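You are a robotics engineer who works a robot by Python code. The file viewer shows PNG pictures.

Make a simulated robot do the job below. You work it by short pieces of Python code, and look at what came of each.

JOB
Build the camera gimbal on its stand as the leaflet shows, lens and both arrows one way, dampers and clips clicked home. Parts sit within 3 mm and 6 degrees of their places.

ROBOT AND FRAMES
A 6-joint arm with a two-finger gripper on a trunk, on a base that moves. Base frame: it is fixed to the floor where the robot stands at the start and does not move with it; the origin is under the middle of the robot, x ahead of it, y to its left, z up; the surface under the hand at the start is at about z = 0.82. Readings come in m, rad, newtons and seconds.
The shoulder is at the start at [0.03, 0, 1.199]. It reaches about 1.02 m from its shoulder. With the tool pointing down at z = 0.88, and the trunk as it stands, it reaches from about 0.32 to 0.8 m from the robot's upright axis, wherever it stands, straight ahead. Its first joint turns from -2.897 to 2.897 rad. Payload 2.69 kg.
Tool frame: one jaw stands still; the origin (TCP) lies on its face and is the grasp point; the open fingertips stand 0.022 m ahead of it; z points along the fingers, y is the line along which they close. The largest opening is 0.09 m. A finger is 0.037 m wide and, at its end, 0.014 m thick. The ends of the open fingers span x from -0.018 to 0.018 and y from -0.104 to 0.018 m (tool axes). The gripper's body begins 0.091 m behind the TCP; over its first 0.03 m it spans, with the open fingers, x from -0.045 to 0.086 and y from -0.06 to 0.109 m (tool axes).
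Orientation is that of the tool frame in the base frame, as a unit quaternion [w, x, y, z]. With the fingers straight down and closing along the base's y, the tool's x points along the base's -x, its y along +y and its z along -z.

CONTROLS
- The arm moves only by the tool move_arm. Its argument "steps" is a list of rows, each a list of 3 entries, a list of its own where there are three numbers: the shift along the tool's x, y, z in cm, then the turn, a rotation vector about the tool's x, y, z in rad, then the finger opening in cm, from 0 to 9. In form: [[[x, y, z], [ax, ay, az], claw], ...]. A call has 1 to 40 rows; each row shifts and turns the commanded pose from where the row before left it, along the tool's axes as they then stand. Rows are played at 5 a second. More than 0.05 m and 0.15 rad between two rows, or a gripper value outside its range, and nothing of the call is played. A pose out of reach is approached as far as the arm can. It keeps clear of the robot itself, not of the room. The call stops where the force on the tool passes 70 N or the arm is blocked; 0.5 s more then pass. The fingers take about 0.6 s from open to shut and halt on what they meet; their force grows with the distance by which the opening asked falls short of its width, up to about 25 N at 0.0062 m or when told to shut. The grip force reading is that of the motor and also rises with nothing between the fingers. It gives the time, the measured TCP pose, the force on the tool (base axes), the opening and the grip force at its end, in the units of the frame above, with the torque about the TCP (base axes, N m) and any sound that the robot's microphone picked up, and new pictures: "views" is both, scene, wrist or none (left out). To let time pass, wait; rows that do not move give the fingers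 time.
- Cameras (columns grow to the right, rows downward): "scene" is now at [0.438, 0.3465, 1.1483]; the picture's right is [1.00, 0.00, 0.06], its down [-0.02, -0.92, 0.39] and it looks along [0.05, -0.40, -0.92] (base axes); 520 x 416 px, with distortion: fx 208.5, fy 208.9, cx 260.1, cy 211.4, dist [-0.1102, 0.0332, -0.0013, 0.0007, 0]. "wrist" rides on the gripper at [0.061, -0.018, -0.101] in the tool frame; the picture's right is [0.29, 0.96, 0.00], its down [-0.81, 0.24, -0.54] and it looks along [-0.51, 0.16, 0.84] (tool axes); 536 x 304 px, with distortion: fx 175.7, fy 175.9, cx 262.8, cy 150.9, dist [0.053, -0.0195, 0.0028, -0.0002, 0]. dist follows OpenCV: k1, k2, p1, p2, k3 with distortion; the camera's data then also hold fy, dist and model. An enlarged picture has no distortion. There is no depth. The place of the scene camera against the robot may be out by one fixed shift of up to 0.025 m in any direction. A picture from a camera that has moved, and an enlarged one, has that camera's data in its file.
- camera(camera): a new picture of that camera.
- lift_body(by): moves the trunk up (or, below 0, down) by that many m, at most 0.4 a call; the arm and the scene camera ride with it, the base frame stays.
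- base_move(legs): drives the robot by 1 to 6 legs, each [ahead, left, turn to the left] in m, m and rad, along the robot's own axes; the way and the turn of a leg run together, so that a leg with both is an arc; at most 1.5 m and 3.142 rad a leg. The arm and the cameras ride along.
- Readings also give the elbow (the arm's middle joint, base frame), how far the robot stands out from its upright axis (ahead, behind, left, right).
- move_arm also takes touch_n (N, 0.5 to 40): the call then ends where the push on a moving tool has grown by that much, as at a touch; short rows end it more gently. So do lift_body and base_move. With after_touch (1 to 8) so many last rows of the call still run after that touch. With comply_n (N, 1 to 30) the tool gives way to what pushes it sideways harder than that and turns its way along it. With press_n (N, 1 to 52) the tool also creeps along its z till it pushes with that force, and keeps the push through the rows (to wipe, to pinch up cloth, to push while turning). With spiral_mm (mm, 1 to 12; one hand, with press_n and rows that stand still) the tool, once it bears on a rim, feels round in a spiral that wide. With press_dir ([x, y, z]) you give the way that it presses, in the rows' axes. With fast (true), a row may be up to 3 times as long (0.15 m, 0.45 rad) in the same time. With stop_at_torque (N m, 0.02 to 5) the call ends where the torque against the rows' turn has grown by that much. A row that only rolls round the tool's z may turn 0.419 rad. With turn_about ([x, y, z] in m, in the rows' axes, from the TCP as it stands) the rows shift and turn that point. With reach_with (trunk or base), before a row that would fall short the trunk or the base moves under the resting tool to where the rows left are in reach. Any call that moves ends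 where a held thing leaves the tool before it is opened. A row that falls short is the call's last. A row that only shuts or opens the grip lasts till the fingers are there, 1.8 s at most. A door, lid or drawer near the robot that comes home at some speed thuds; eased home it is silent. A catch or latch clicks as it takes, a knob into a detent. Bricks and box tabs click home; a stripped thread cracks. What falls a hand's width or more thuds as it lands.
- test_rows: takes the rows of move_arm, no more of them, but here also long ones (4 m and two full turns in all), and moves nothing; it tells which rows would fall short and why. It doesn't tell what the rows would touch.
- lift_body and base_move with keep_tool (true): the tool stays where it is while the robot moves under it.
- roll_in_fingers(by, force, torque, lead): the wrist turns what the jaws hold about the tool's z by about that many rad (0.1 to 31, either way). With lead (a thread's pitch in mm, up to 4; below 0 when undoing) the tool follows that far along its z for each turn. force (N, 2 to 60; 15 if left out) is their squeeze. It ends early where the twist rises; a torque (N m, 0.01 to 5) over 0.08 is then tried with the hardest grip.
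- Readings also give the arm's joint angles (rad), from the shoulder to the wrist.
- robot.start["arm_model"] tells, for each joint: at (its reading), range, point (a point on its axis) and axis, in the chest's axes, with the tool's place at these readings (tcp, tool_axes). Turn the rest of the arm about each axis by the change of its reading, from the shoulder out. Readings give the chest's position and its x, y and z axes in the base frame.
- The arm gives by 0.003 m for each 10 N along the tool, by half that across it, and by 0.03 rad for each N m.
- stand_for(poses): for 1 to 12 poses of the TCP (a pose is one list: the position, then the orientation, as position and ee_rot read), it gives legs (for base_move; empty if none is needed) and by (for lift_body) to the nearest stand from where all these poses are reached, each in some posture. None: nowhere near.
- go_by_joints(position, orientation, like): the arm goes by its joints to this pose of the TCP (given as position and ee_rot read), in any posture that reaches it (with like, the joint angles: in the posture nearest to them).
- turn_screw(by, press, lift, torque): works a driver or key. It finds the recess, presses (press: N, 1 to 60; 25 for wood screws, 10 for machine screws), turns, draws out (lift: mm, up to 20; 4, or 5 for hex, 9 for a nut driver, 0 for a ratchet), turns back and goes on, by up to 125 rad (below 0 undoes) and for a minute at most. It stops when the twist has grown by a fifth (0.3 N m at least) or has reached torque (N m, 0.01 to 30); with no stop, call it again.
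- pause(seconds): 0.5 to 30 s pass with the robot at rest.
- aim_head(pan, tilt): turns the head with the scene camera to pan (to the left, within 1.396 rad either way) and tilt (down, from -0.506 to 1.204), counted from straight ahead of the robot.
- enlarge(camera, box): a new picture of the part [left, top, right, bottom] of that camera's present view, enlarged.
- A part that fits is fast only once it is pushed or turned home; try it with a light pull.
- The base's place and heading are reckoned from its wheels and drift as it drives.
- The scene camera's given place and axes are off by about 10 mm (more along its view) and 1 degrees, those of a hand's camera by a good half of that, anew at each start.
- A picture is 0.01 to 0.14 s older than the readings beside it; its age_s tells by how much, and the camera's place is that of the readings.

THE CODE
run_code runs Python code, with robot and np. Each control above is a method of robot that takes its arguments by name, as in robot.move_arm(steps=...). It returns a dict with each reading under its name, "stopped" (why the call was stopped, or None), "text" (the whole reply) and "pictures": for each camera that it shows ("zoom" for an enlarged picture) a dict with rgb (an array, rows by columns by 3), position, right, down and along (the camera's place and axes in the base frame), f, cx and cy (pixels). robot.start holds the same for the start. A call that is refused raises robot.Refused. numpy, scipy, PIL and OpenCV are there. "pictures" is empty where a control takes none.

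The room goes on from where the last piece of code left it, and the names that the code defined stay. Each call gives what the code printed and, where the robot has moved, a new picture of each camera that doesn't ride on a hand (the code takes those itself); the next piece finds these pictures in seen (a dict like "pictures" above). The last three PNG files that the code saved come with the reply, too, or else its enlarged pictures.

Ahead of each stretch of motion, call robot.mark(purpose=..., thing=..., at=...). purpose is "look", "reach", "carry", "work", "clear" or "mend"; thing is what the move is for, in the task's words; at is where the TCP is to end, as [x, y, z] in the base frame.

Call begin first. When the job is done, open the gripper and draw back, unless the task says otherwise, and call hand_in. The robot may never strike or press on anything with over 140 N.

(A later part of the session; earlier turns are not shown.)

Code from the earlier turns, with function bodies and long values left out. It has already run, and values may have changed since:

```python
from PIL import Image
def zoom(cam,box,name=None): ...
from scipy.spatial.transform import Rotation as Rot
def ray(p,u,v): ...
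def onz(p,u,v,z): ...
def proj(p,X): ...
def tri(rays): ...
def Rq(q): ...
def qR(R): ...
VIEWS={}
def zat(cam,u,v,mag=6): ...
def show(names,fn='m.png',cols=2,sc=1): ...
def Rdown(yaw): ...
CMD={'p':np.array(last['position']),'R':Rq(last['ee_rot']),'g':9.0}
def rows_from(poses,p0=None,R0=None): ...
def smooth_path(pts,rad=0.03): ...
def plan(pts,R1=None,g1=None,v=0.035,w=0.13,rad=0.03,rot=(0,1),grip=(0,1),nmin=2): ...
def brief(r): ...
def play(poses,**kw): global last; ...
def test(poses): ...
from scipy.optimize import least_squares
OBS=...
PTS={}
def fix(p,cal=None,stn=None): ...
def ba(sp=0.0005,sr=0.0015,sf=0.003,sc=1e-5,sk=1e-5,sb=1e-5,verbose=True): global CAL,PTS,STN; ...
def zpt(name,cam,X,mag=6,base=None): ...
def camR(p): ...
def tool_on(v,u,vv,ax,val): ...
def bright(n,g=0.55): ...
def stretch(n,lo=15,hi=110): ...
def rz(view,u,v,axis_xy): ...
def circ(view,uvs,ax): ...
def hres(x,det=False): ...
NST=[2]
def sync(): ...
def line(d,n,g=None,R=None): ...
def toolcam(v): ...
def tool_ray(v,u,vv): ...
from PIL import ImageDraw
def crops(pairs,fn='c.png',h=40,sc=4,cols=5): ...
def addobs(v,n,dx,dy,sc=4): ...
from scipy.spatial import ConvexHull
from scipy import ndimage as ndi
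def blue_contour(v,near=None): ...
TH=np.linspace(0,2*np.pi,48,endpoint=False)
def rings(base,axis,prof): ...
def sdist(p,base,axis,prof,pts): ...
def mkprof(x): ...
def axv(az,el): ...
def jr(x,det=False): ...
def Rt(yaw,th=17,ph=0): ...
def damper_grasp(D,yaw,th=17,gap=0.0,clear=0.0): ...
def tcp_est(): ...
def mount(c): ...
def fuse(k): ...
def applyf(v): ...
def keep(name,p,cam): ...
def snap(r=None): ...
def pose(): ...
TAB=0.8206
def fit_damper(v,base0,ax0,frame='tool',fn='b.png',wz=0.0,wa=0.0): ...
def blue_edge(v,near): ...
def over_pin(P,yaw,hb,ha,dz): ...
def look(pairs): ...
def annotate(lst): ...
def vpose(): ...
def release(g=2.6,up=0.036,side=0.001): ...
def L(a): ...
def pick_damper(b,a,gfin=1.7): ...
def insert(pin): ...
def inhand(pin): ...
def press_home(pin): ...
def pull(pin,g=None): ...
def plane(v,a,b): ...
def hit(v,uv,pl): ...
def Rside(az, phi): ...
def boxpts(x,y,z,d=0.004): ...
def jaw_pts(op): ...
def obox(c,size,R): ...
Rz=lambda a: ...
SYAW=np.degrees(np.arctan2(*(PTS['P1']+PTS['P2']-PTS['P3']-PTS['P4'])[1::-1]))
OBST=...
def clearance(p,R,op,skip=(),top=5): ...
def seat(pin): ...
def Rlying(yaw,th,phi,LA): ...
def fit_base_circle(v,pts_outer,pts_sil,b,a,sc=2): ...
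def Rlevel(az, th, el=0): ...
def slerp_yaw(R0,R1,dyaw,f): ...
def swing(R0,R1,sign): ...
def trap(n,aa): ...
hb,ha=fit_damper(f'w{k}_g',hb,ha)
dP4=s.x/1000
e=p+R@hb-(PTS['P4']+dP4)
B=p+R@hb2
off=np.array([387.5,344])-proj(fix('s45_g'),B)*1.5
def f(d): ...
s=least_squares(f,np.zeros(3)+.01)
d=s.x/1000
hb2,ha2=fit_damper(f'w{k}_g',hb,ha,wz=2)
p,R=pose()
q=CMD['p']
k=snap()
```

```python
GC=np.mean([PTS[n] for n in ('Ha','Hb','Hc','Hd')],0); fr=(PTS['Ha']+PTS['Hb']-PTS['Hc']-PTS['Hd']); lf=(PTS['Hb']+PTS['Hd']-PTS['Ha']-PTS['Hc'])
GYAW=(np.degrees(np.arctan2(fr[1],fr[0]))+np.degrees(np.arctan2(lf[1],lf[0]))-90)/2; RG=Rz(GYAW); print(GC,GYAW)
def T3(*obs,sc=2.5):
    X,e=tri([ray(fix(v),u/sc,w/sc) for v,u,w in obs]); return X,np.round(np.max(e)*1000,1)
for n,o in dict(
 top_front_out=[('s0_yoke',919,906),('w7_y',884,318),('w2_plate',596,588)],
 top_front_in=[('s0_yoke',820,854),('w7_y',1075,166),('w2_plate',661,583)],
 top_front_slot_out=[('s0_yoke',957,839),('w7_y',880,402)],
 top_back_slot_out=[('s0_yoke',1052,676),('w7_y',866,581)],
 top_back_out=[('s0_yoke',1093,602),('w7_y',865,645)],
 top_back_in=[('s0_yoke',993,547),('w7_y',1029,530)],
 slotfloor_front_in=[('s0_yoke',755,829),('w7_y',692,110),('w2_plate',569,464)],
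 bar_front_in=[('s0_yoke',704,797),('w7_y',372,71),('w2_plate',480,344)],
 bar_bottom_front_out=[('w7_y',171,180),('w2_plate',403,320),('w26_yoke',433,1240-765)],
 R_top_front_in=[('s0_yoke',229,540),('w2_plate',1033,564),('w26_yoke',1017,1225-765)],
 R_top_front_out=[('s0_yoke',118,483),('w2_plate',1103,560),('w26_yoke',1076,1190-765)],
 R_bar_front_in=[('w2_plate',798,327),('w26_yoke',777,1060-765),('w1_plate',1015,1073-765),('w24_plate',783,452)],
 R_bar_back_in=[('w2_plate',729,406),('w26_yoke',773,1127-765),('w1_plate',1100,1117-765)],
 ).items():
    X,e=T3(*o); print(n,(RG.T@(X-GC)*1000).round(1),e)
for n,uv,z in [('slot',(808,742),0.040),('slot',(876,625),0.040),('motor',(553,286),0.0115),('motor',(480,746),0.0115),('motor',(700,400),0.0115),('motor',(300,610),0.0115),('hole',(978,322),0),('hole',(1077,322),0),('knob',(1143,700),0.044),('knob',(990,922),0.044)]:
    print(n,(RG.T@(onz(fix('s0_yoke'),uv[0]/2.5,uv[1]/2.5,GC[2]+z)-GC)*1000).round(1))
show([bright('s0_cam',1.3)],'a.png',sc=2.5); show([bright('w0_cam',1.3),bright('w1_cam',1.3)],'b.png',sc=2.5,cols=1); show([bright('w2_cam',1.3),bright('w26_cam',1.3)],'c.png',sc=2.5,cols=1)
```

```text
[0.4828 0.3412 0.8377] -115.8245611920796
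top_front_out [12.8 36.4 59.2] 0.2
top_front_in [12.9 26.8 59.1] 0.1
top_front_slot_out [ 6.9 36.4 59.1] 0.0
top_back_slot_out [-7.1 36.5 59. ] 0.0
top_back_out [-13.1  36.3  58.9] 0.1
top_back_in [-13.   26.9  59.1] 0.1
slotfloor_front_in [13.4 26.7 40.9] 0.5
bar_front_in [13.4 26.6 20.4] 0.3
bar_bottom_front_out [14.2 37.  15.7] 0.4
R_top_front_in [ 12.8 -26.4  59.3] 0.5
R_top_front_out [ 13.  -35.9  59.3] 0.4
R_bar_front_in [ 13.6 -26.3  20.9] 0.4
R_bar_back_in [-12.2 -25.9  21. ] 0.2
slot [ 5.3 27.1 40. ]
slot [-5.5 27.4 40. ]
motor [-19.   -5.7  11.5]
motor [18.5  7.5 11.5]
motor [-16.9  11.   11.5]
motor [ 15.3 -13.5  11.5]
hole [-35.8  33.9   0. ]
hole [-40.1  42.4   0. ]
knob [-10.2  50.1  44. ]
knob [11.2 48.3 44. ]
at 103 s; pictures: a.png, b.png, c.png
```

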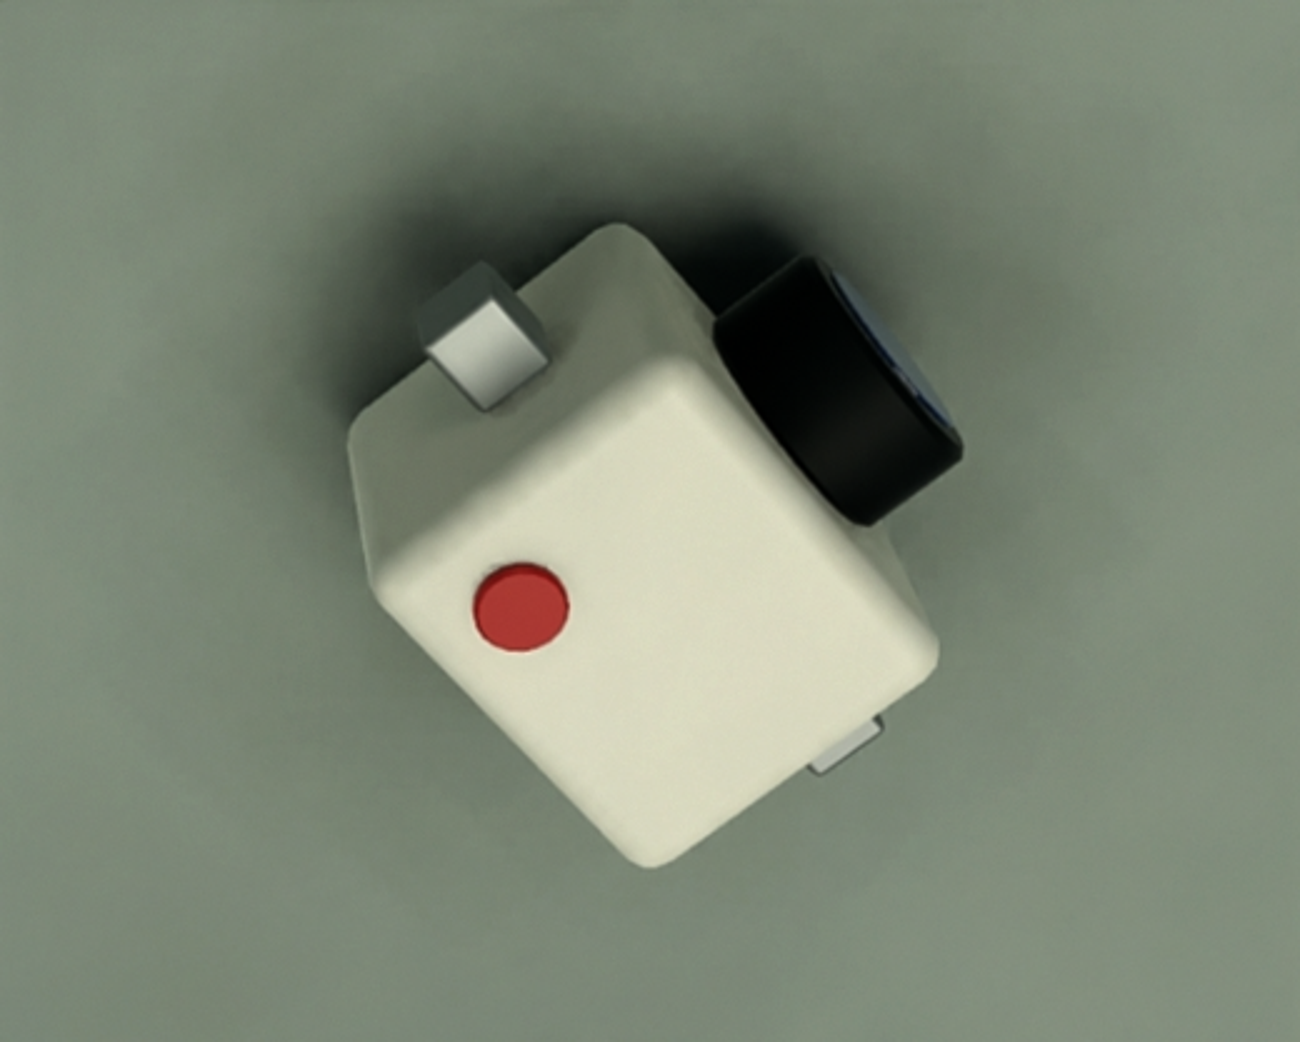

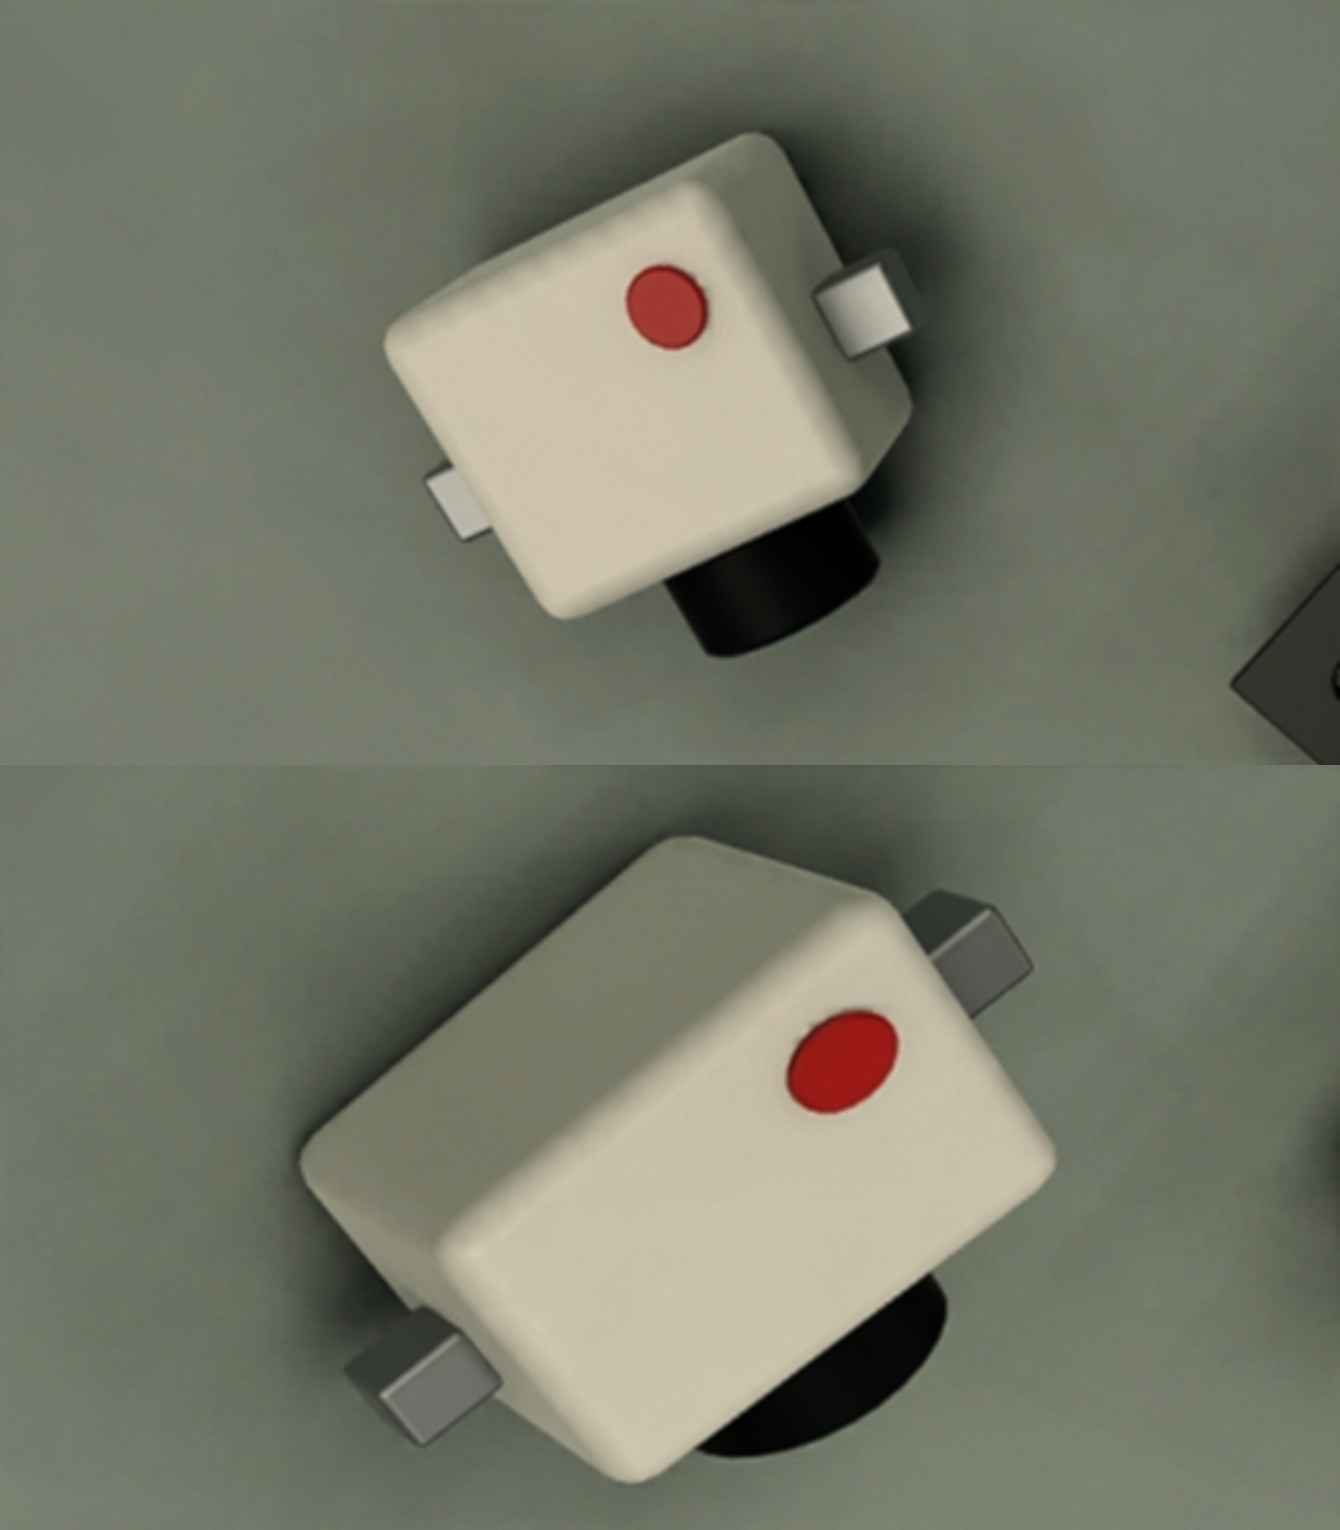

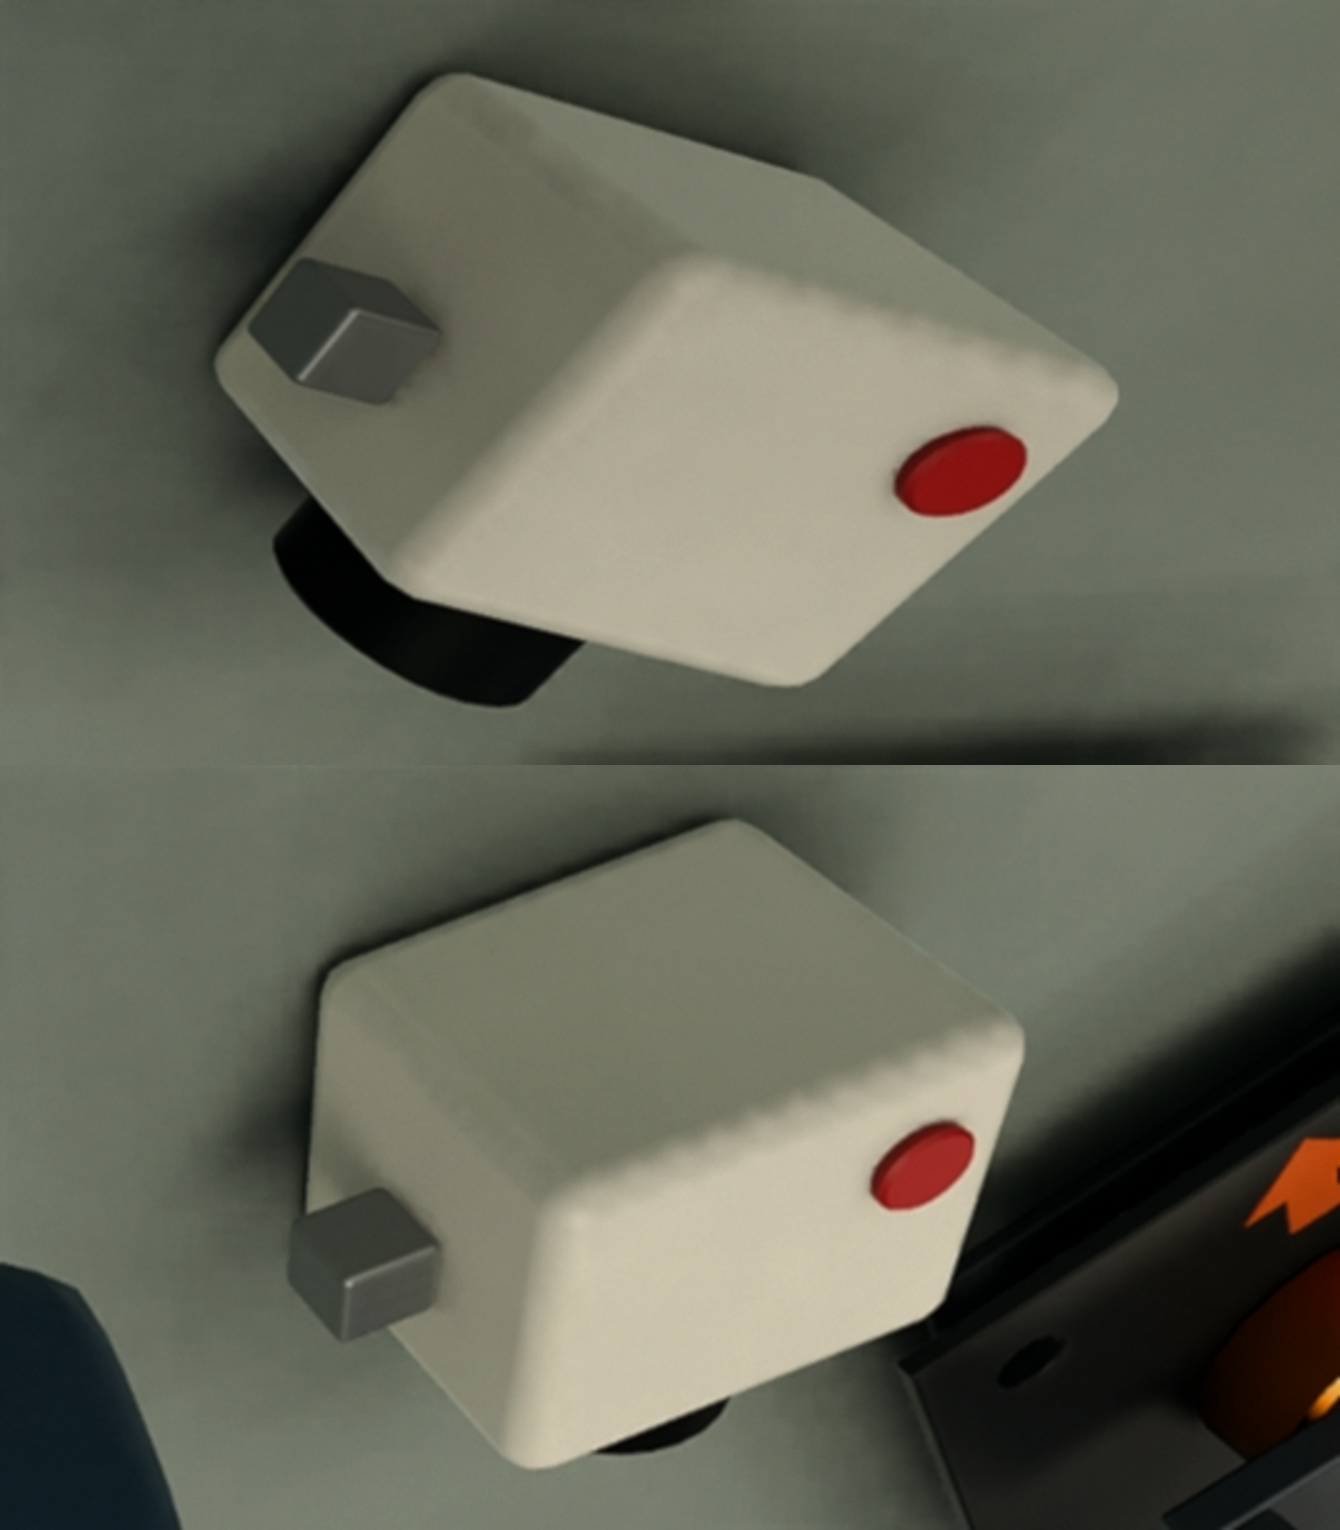

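```python
cp=dict(
 Lback=T3(('s0_cam',426,348),('w0_cam',879,263),('w1_cam',991,908-765)),
 Lfront=T3(('s0_cam',493,298),('w0_cam',913,331),('w1_cam',1033,967-765)),
 Rback=T3(('s0_cam',818,774),('w0_cam',426,480),('w1_cam',382,1395-765),('w2_cam',355,311),('w26_cam',348,1282-765)),
 Rfront=T3(('s0_cam',883,729),('w0_cam',464,541),('w1_cam',421,1446-765),('w2_cam',300,380),('w26_cam',344,1341-765)))
print(cp)
Lm=(cp['Lback'][0]+cp['Lfront'][0])/2; Rm=(cp['Rback'][0]+cp['Rfront'][0])/2; CC=(Lm+Rm)/2; CYAW=np.degrees(np.arctan2(*(Lm-Rm)[1::-1]))-90; RC=Rz(CYAW); print(CC,CYAW,np.linalg.norm(Lm-Rm))
CC[2]=TAB
for n,o in dict(Rback_in=[('w1_cam',459,1334-765),('w2_cam',441,334),('w26_cam',439,1248-765)],Rback_bot=[('w1_cam',346,1368-765),('w2_cam',304,258),('w26_cam',293,1219-765)],Lback_in=[('s0_cam',486,411),('w0_cam',815,294)]).items():
    X,e=T3(*o); print(n,(RC.T@(X-CC)*1000).round(1),e)
from itertools import product
SIL={'s0_cam':[(560,257),(395,383),(358,510),(450,666),(580,808),(730,823),(900,700),(680,277),(915,585)],
 'w0_cam':[(600,205),(700,155),(810,197),(430,297),(420,410),(520,570),(620,599),(750,541),(888,448)],
 'w1_cam':[(400,1053-765),(600,892-765),(790,864-765),(1000,1058-765),(980,1240-765),(680,1462-765),(350,1237-765),(560,1440-765)],
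 'w2_cam':[(600,112),(750,157),(950,264),(950,566),(620,650),(720,674),(370,157),(270,450)],
 'w26_cam':[(450,920-765),(650,846-765),(880,917-765),(315,1100-765),(450,1400-765),(800,1365-765),(985,1180-765)]}
sph=np.array([v for v in product((-1,-.5,0,.5,1),repeat=3) if any(v)],float); sph/=np.linalg.norm(sph,axis=1)[:,None]
def rbox(lo,hi,rr): return np.vstack([np.array(c)+sph*rr for c in product(*[(l+rr,h-rr) for l,h in zip(lo,hi)])])/1000
def hull_d(p,X,pts):
    H=ConvexHull(proj(p,X)); return (np.array(pts)@H.equations[:,:2].T+H.equations[:,2]).max(1)
def f(x): return np.concatenate([hull_d(fix(v),CC+rbox(x[:3],x[3:6],2.0)@RC.T,np.array(o)/2.5) for v,o in SIL.items()])
s=least_squares(f,[-19,-24,0.1,19,24,40]); print(s.x.round(1),np.std(s.fun))
LS={'s0_cam':[(760,286),(810,255),(962,450),(915,488),(905,340)],'w0_cam':[(686,615),(725,657),(810,628),(880,562),(863,527)],'w1_cam':[(750,1457-765),(880,1402-765),(947,1310-765)],'w2_cam':[(290,520),(273,545),(370,660),(505,707),(555,672)],'w26_cam':[(630,1453-765),(705,1430-765)]}
def lens(x): return np.array([(u,x[2]*np.cos(t),x[1]+x[2]*np.sin(t)) for u in (15,x[0]) for t in TH])/1000
s=least_squares(lambda x:np.concatenate([hull_d(fix(v),CC+lens(x)@RC.T,np.array(o)/2.5) for v,o in LS.items()]),[32,20,13]); print('lens',s.x.round(1),np.std(s.fun))
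show([bright('s0_c1',0.7),bright('s2_c2',0.7)],'a.png',sc=2); show([bright('w6_c1',0.7),bright('w26_c1',0.7),bright('w19_c1',0.7),bright('w26_c2',0.7),bright('w2_c2',0.7),bright('w0_c2',0.7)],'b.png',sc=1.5); show([bright('s0_c2',.7)],'c.png',sc=2)
```

```text
{'Lback': (array([0.463 , 0.2142, 0.845 ]), np.float64(0.1)), 'Lfront': (array([0.4698, 0.22  , 0.8453]), np.float64(0.2)), 'Rback': (array([0.5087, 0.1602, 0.8449]), np.float64(0.2)), 'Rfront': (array([0.5156, 0.1659, 0.845 ]), np.float64(0.2))}
[0.4893 0.1901 0.845 ] 40.2423085528834 0.07082553416156868
Rback_in [ -4.4 -25.6  24.4] 0.1
Rback_bot [ -4.4 -35.3  14.8] 0.2
Lback_in [-4.4 25.7 24.4] 0.1
[-23.6 -24.7   0.4  17.8  24.6  39.1] 0.9166526807313248
lens [32.1 19.5 13.6] 1.162412710045583
at 103 s; pictures: b.png, c.png
```

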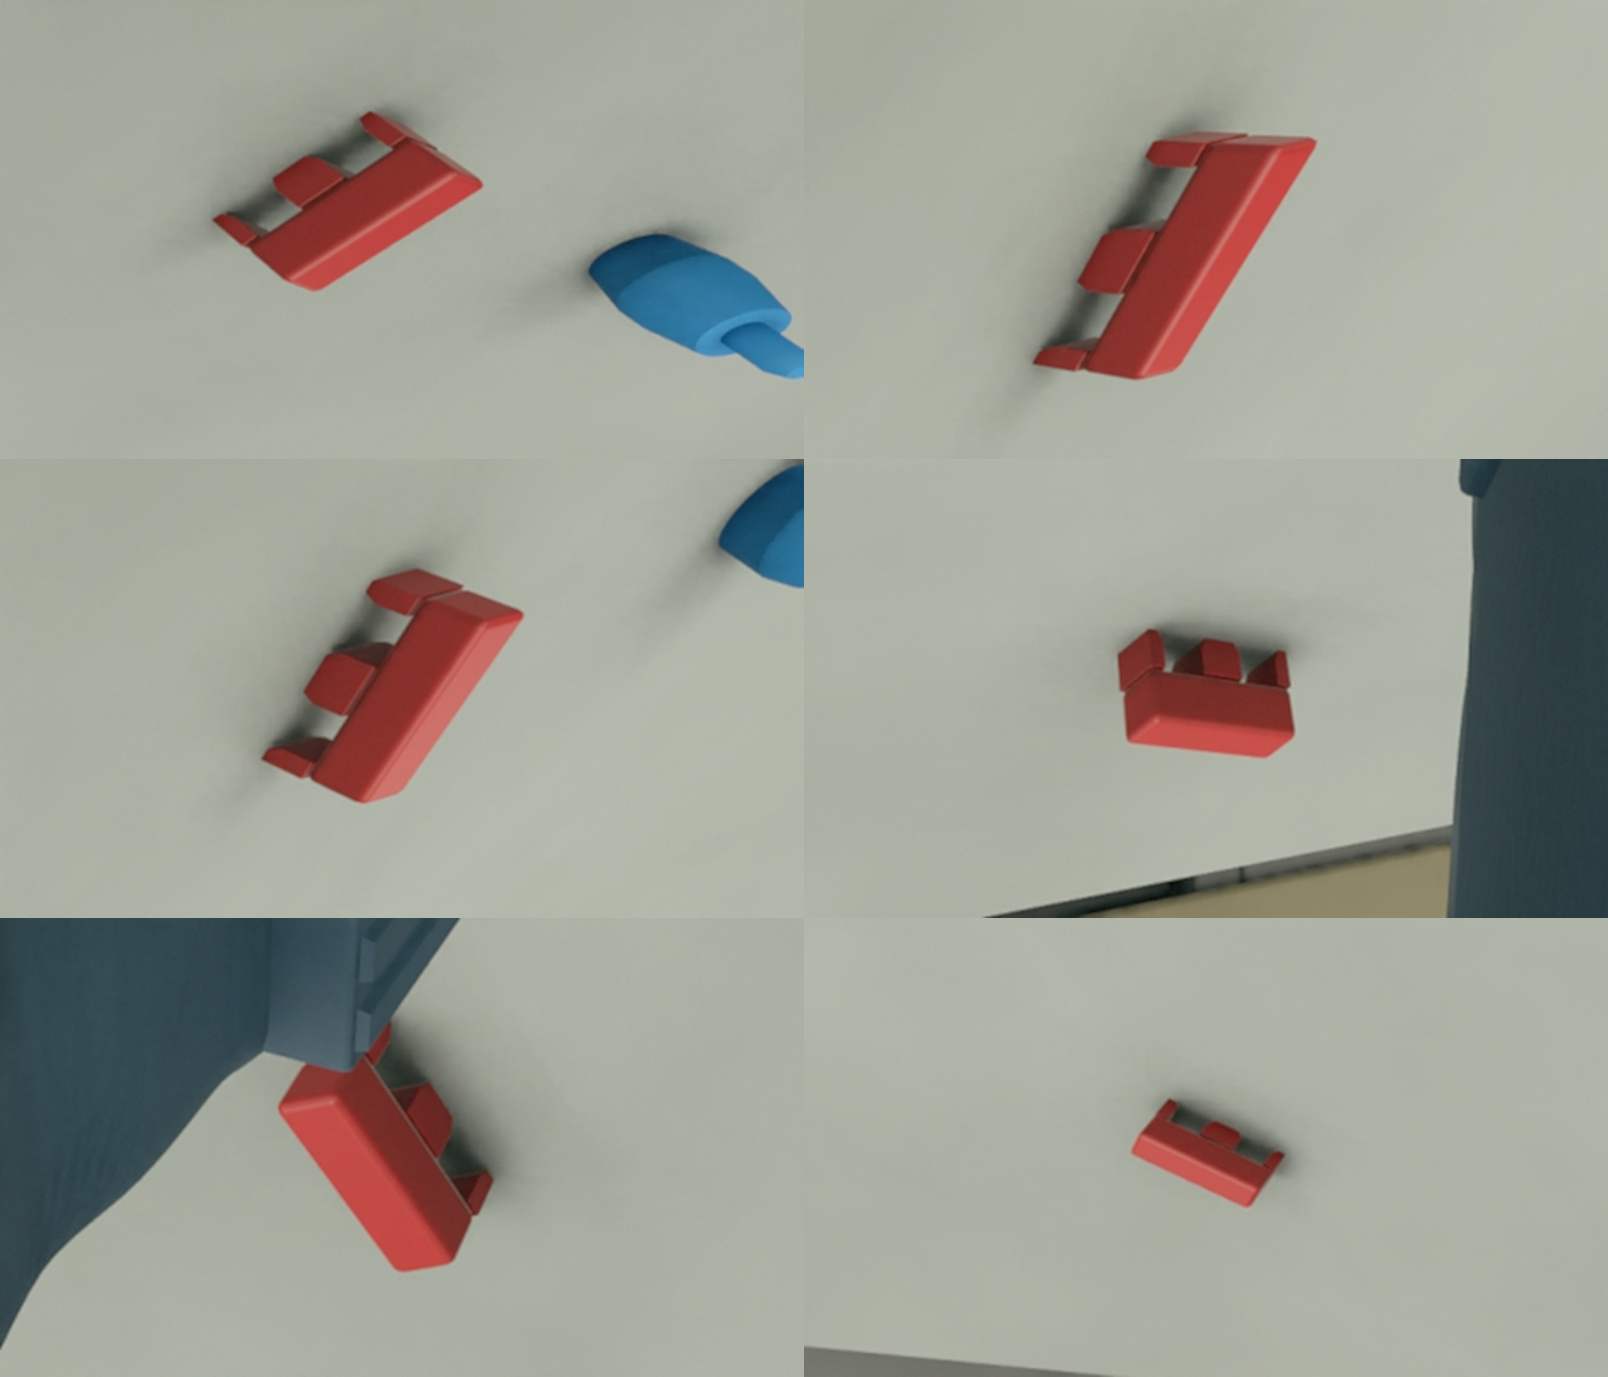

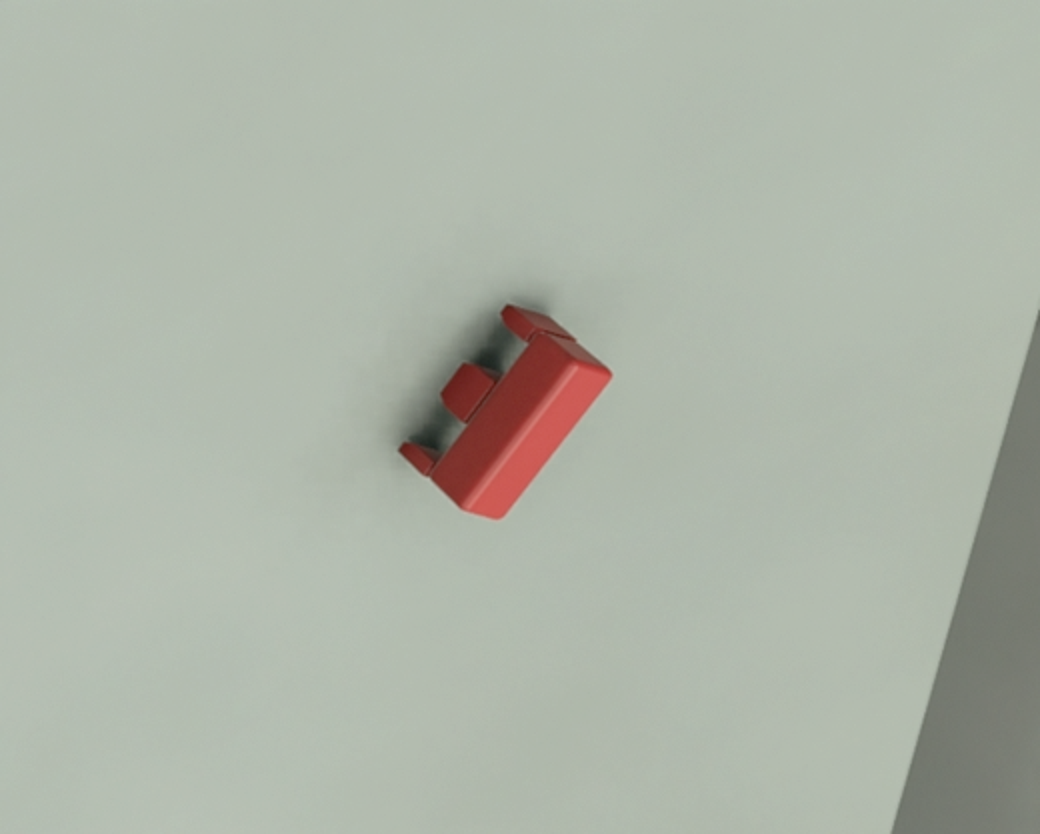

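```python
OBST['campart']=obox(CC+RC@[0.004,0,0.0205],[0.056,0.071,0.041],RC)
del OBST['yoke']
OBST['armL']=obox(GC+RG@[0,0.038,0.037],[0.028,0.024,0.045],RG); OBST['armR']=obox(GC+RG@[0,-0.0315,0.037],[0.028,0.01,0.045],RG)
OBST['gplate']=obox(GC-[0,0,0.008],[0.104,0.104,0.016],RG)
p,R=CMD['p'],CMD['R']; a_=p+R[:,1]*0.0012+[0,0,0.001]
ps=[(p,R,2.7),(a_,R,2.7)]+[(a_-R[:,2]*d+[0,0,z],R,2.7) for d,z in ((0.006,0.003),(0.018,0.010),(0.03,0.022))]
robot.mark(purpose='clear',thing='damper',at=L(ps[-1][0])); r=play(ps); k=snap()
PTS['T4']=PTS['P4']+[0,0,0.0224]; zpt(f's{k}_g','scene',PTS['P4']+[0.01,-0.02,0.01],2.5); show([f's{k}_g',f'w{k}'],'c.png',sc=1.5)
OBST['T4']=obox([*PTS['P4'][:2],0.8793],[0.02,0.02,0.0295],Rz(SYAW))
sync()
R1=Rdown(GYAW+270); g=GC+[0,0,0.0235]+R1[:,1]*(0.0202+0.003); hov=g+[0,0,0.065]
def curve(pts,R1,g1,n,sign=0,rot=(0,1),grip=(0,1),rad=0.04,aa=0.12,sm=0.4):
    P,s_=smooth_path([CMD['p']]+list(pts),rad); I=swing(CMD['R'],R1,sign); ps=[]; g0=CMD['g']
    for f_ in trap(n,aa):
        fr=np.clip((f_-rot[0])/(rot[1]-rot[0]),0,1); fr=(1-sm)*fr+sm*(3*fr**2-2*fr**3); fg=np.clip((f_-grip[0])/(grip[1]-grip[0]),0,1)
        ps.append((np.array([np.interp(f_*s_[-1],s_,P[:,j]) for j in range(3)]),I(fr),round(g0+(g1-g0)*fg,2)))
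    return ps
def auto(pts,R1,g1,v=0.035,**kw):
    for n in range(4,41):
        ps=curve(pts,R1,g1,n,**kw); rows=rows_from(ps)
        if max(np.linalg.norm(r_[1]) for r_ in rows)<0.148 and max(np.linalg.norm(r_[0]) for r_ in rows)<v*100: return ps
def check(ps,skip=()):
    t=robot.test_rows(steps=rows_from(ps))['text']; cl=[clearance(q,Q,g_*10,skip=skip)[0] for q,Q,g_ in ps]; print(len(ps),t,cl); return 'every' in t and min(cl)[0]>6
ps=auto([CMD['p']+[-0.005,0.03,0.06],hov+[0,0,0.05],hov],R1,5.2,rot=(0.05,0.8),grip=(0.3,0.7))
if check(ps):
    robot.mark(purpose='reach',thing='gimbal plate',at=L(g)); r=play(ps); k=snap(); show([f'w{k}'],'a.png',sc=2)
```

```text
t 104.6 p [0.3665 0.0096 0.912 ] err mm [-0.4262  1.3461  0.2335] rot err deg [ 0.21 -0.08  0.08] F [-0.7, -0.4, 0.4] T [-0.01, 0.02, 0.01] w 0.0264 gf 0.0 stopped None ["joints allow a turn about the tool's z of: [2.443, -3.491]"]
station 48 fused [0.3665 0.0086 0.9116] err [-0.5  0.4 -0.2] [ 0.22 -0.09  0.07]
19 every row is in reach [(11.7, 'finger', 'T4'), (23.9, 'finger', 'T4'), (45.6, 'finger', 'T4'), (64.8, 'finger', 'T4'), (79.5, 'finger', 'T4'), (95.5, 'finger', 'T4'), (100.7, 'jaw', 'campart'), (89.9, 'jaw', 'campart'), (83.9, 'jaw', 'campart'), (87.2, 'jaw', 'campart'), (91.5, 'finger', 'campart'), (76.4, 'jaw', 'armR'), (64.5, 'jaw', 'armR'), (62.8, 'jaw', 'armL'), (63.6, 'jaw', 'armL'), (53.7, 'finger', 'armL'), (31.5, 'finger', 'armL'), (18.8, 'finger', 'armL'), (15.8, 'finger', 'armL')]
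t 108.8 p [0.4747 0.3215 0.9262] err mm [ 2.0426  1.2242 -0.0486] rot err deg [-0.05 -0.22 -0.05] F [0.0, -0.3, 1.1] T [0.02, -0.01, 0.02] w 0.0517 gf 0.0 stopped None ["joints allow a turn about the tool's z of: [5.061, -0.873]"]
station 49 fused [0.4736 0.3205 0.9263] err [1.  0.3 0.1] [-0.1  -0.23 -0.08]
at 109 s; pictures: scene, c.png, a.png
```

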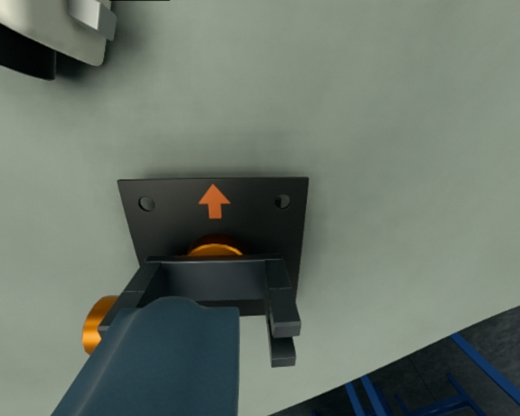

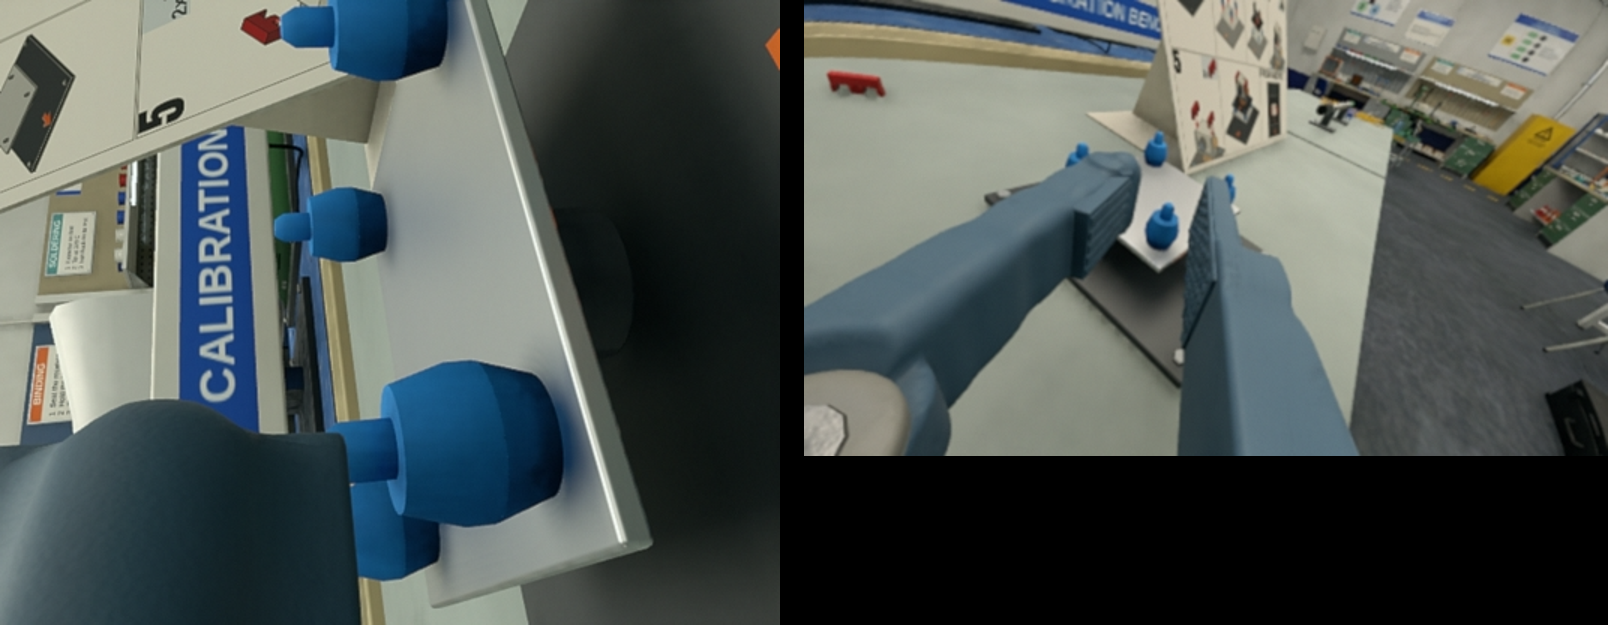

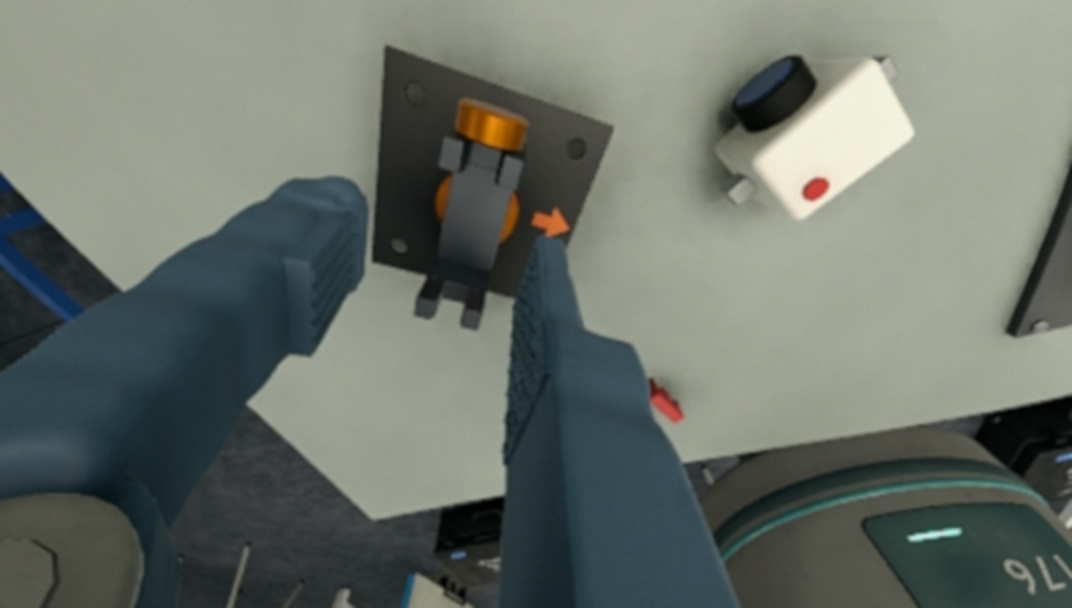

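```python
def seg(a,b,n=8,t0=0.1,t1=0.9):
    a,b=np.array(a,float)/1000,np.array(b,float)/1000; t=(b-a)/np.linalg.norm(b-a); return [(a+(b-a)*s,t) for s in np.linspace(t0,t1,n)]
def circle(c,r,n=16,e1=(1,0,0),e2=(0,1,0),a0=0,a1=2*np.pi):
    e1,e2=np.array(e1,float),np.array(e2,float)
    return [((np.array(c)+r*(e1*np.cos(t)+e2*np.sin(t)))/1000,-e1*np.sin(t)+e2*np.cos(t)) for t in np.linspace(a0,a1,n,endpoint=False)]
def rect(u0,u1,v0,v1,w,n=4): return seg((u0,v0,w),(u1,v0,w),n,.15,.85)+seg((u1,v0,w),(u1,v1,w),n,.15,.85)+seg((u1,v1,w),(u0,v1,w),n,.15,.85)+seg((u0,v1,w),(u0,v0,w),n,.15,.85)
def edgefit(vm,t0,R0,frame='tool',win=(14,8,4,3),prior=(0.003,0.03),fn='b.png',sc=1.5,cols=2):
    t,R=np.array(t0,float),R0.copy(); cams={v:(toolcam(v) if frame=='tool' else fix(v)) for v in vm}
    ims={v:ndi.gaussian_filter(np.sqrt(VIEWS[v]['rgb'].astype(float)),(0.7,0.7,0)) for v in vm}; x=np.zeros(6)
    def un(x): return t+x[:3]/1000,Rot.from_rotvec(x[3:]/50).as_matrix()@R
    for w in win:
        tt,RR=un(x); M=[]
        for v,model in vm.items():
            X=np.array([m[0] for m in model]);T=np.array([m[1] for m in model]); p=cams[v]; H,W=ims[v].shape[:2]
            a=proj(p,X@RR.T+tt); b=proj(p,(X+T*1e-4)@RR.T+tt); d=b-a; n=np.c_[d[:,1],-d[:,0]]; n/=np.linalg.norm(n,axis=1)[:,None]
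            ts=np.arange(-w,w+.01,0.25); P=a[:,None]+ts[None,:,None]*n[:,None]-0.5
            prof=np.stack([ndi.map_coordinates(ims[v][...,c],[P[...,1],P[...,0]],order=1,mode='nearest') for c in range(3)],-1)
            G=np.linalg.norm(ndi.gaussian_filter1d(prof,2,axis=1,order=1),axis=2)*4; Gw=G*np.exp(-0.5*(ts/w/1.0)**2); i=Gw.argmax(1)
            ok=(G[np.arange(len(i)),i]>0.12)&(i>0)&(i<len(ts)-1)&(a[:,0]>3)&(a[:,0]<W-3)&(a[:,1]>3)&(a[:,1]<H-3)
            M.append((v,X[ok],(a+ts[i][:,None]*n)[ok],n[ok]))
        def f(x):
            tt,RR=un(x); return np.concatenate([np.sum((proj(cams[v],X@RR.T+tt)-q)*n,1) for v,X,q,n in M if len(X)]+[x[:3]/1000/prior[0],x[3:]/50/prior[1]])
        s=least_squares(f,x,loss='cauchy',f_scale=max(0.7,w/5)); x=s.x
    tt,RR=un(x); print('edges',len(s.fun)-6,'inliers',int((abs(s.fun[:-6])<1.2).sum()),'shift mm',x[:3].round(2),'turn deg',np.degrees(x[3:]/50).round(2))
    if fn:
        out=[]
        for v,model in vm.items():
            im=Image.fromarray(bright(v,0.65)); im=im.resize((int(im.width*sc),int(im.height*sc)),Image.BICUBIC); dr=ImageDraw.Draw(im)
            for q in proj(cams[v],np.array([m[0] for m in model])@RR.T+tt)*sc: dr.rectangle([q[0]-1,q[1]-1,q[0],q[1]],fill=(0,255,0))
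            out.append(np.array(im))
        show(out,fn,cols=cols)
    return tt,RR
HP=0.0381*1000
plate_edges=rect(-51.7,51.7,-51.7,51.7,-0.2,14)
holes=sum([circle((a*HP,b*HP,0),4.85,12) for a in (1,-1) for b in (1,-1)],[])
tops=sum([rect(a*6.9,a*13,b*26.7,b*36.3,59.1,3) for a in (1,-1) for b in (1,-1)],[])
PLATE=plate_edges+holes+tops
k=NST[0]; p,R=pose()
zpt(f'w{k}_g','wrist',GC+[0,0,0.015],2.0); keep(f's{k}_g',zat('scene',213,262,1.9),'scene')
gt,gR=edgefit({f'w{k}_g':PLATE,f's{k}_g':PLATE},R.T@(GC-p),R.T@RG,win=(6,4,3,2),sc=2)
print(gt*1000,np.degrees(Rot.from_matrix(gR).as_euler('ZYX')))
keep('w49_cam',zat('wrist',407,68,2.8),'wrist')
```

```text
edges 243 inliers 231 shift mm [ 0.09 -1.71 -0.37] turn deg [ 0.1  -0.01 -0.02]
[ -1.0664 -24.2292  88.1782] [ 89.9034  -0.0899 179.7386]
at 109 s; pictures: none, as the robot has not moved
```

```python
p,R=pose(); sync(); Rg=Rdown(GYAW+270.1)
GCm=p+R@gt
q=GCm-Rg@[0,-0.0215,0.0240]
ps=plan([q+Rg[:,1]*0.002+[0,0,0.02],q],Rg,4.8,v=0.018,rad=0.01)
r=play(ps); k=snap(); p,R=pose()
keep(f'w{k}_g',zat('wrist',225,140,1.5),'wrist'); keep(f's{k}_g',zat('scene',200,300,1.6),'scene')
gt,gR=edgefit({f'w{k}_g':PLATE,f's{k}_g':PLATE},R.T@(GCm-p),R.T@RG,win=(8,4,3,2),sc=1.8)
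print(gt*1000,np.degrees(Rot.from_matrix(gR).as_euler('ZYX')))
```

```text
t 110.5 p [0.4747 0.3226 0.8626] err mm [ 0.4424 -0.6871  0.4777] rot err deg [-0.06  0.25 -0.15] F [-0.3, 0.2, 0.0] T [0.0, -0.01, -0.01] w 0.0484 gf 0.0 stopped None ["joints allow a turn about the tool's z of: [5.061, -0.873]"]
station 50 fused [0.4745 0.3223 0.8631] err [ 0.3 -1.   1. ] [-0.13  0.15 -0.18]
edges 194 inliers 179 shift mm [ 0.4   0.4  -0.65] turn deg [ 0.05 -0.17 -0.17]
[ -0.3484 -21.9805  24.2701] [ 89.7459  -0.2383 179.9052]
at 110 s; pictures: scene, b.png
```

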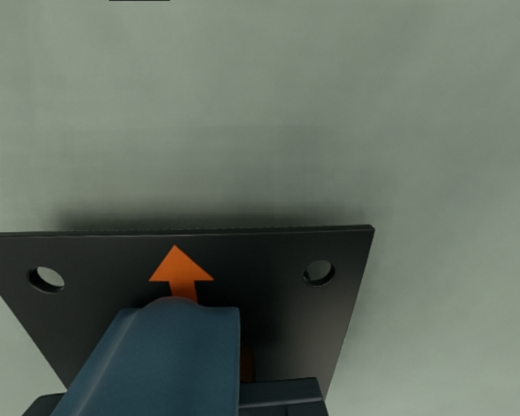

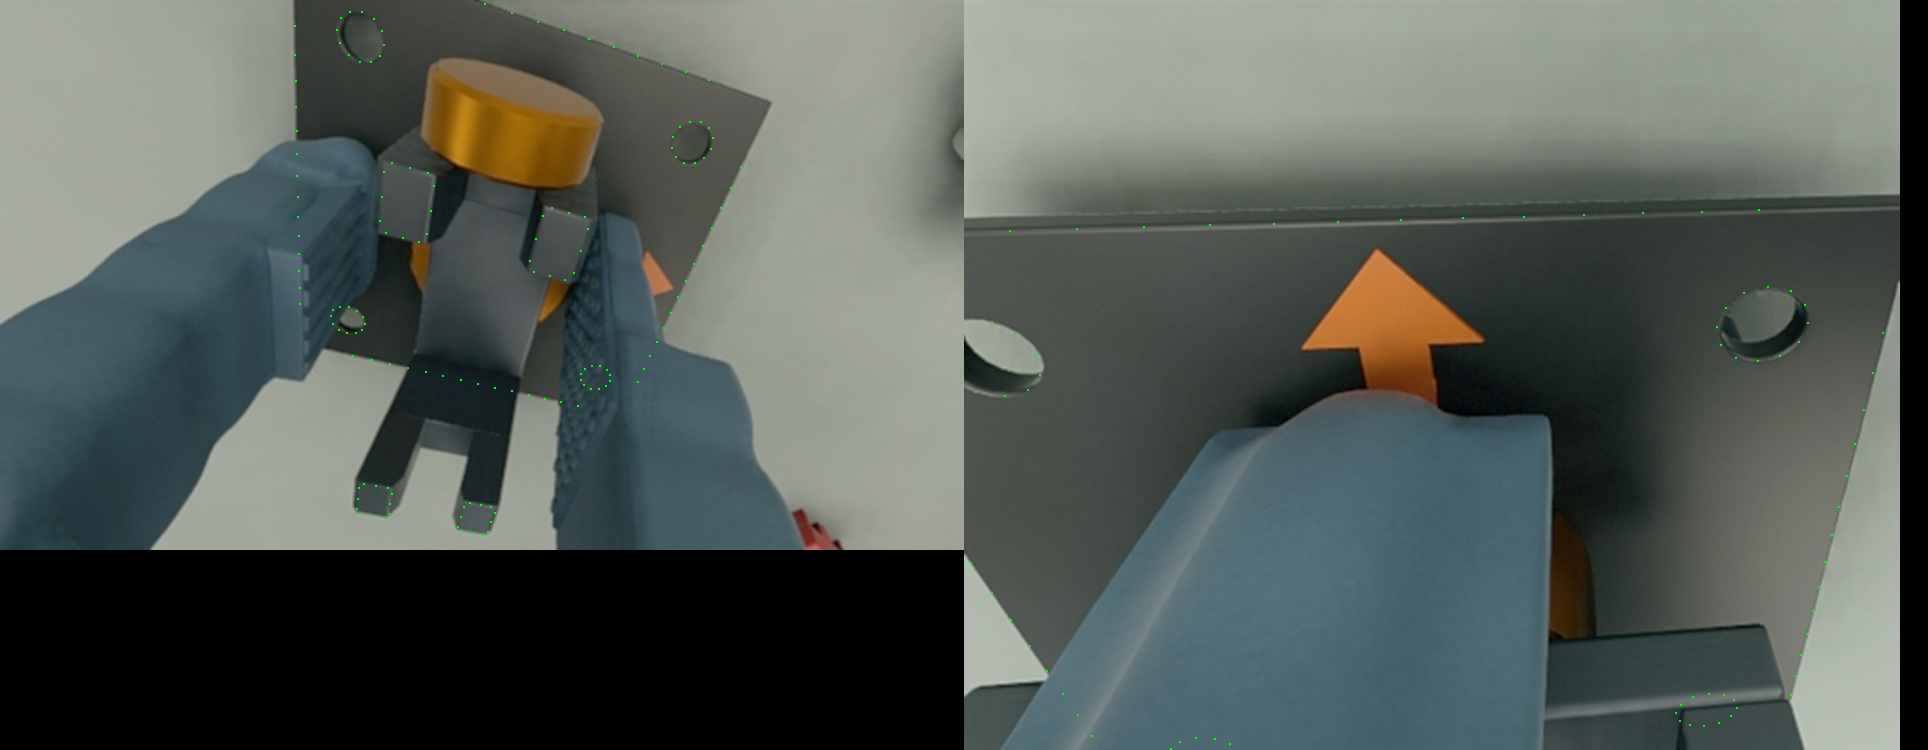

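```python
def fit_plate(t0,R0,**kw):
    k=NST[0]; keep(f'w{k}_g',zat('wrist',225,140,1.5),'wrist'); keep(f's{k}_g',zat('scene',200,300,1.35),'scene')
    t,R_=edgefit({f'w{k}_g':PLATE,f's{k}_g':PLATE},t0,R0,win=(8,4,3,2),sc=1.8,**kw); print((t*1000).round(2),np.degrees(Rot.from_matrix(R_).as_euler('ZYX')).round(2)); return t,R_
Rc=CMD['R']; q=CMD['p']+R@[0,-0.0013,0.0009]
r=play([(q,Rc,4.3),(q,Rc,3.9),(q,Rc,3.45),(q,Rc,3.45)])
robot.mark(purpose='carry',thing='gimbal plate',at=[0.4256,-0.0476,0.911])
r=play([(q+[0,0,z],Rc,3.45) for z in (0.002,0.006,0.008)]); k=snap()
gt,gR=fit_plate(gt+[0,0.0015,-0.0008],gR)
```

```text
t 112.0 p [0.4755 0.3244 0.861 ] err mm [ 0.6768 -0.0544 -0.2181] rot err deg [0.14 0.09 0.07] F [0.0, -1.0, 2.6] T [0.01, -0.02, -0.02] w 0.039 gf 15.5 stopped None ['mean force: [-0.23, -0.15, 1.38]', "joints allow a turn about the tool's z of: [5.061, -0.873]"]
t 113.1 p [0.4746 0.3253 0.8695] err mm [-0.2232  0.8456  0.2819] rot err deg [0.05 0.22 0.07] F [-0.6, -0.8, -1.4] T [-0.04, 0.01, 0.05] w 0.039 gf 15.2 stopped None ["joints allow a turn about the tool's z of: [5.061, -0.873]"]
station 51 fused [0.4746 0.3243 0.8693] err [-0.2 -0.1  0.1] [0.02 0.22 0.08]
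edges 201 inliers 180 shift mm [0.65 0.03 0.16] turn deg [-0.19  0.02 -0.05]
[  0.3  -20.46  23.63] [ 89.69  -0.05 179.92]
at 113 s; pictures: scene, b.png
```

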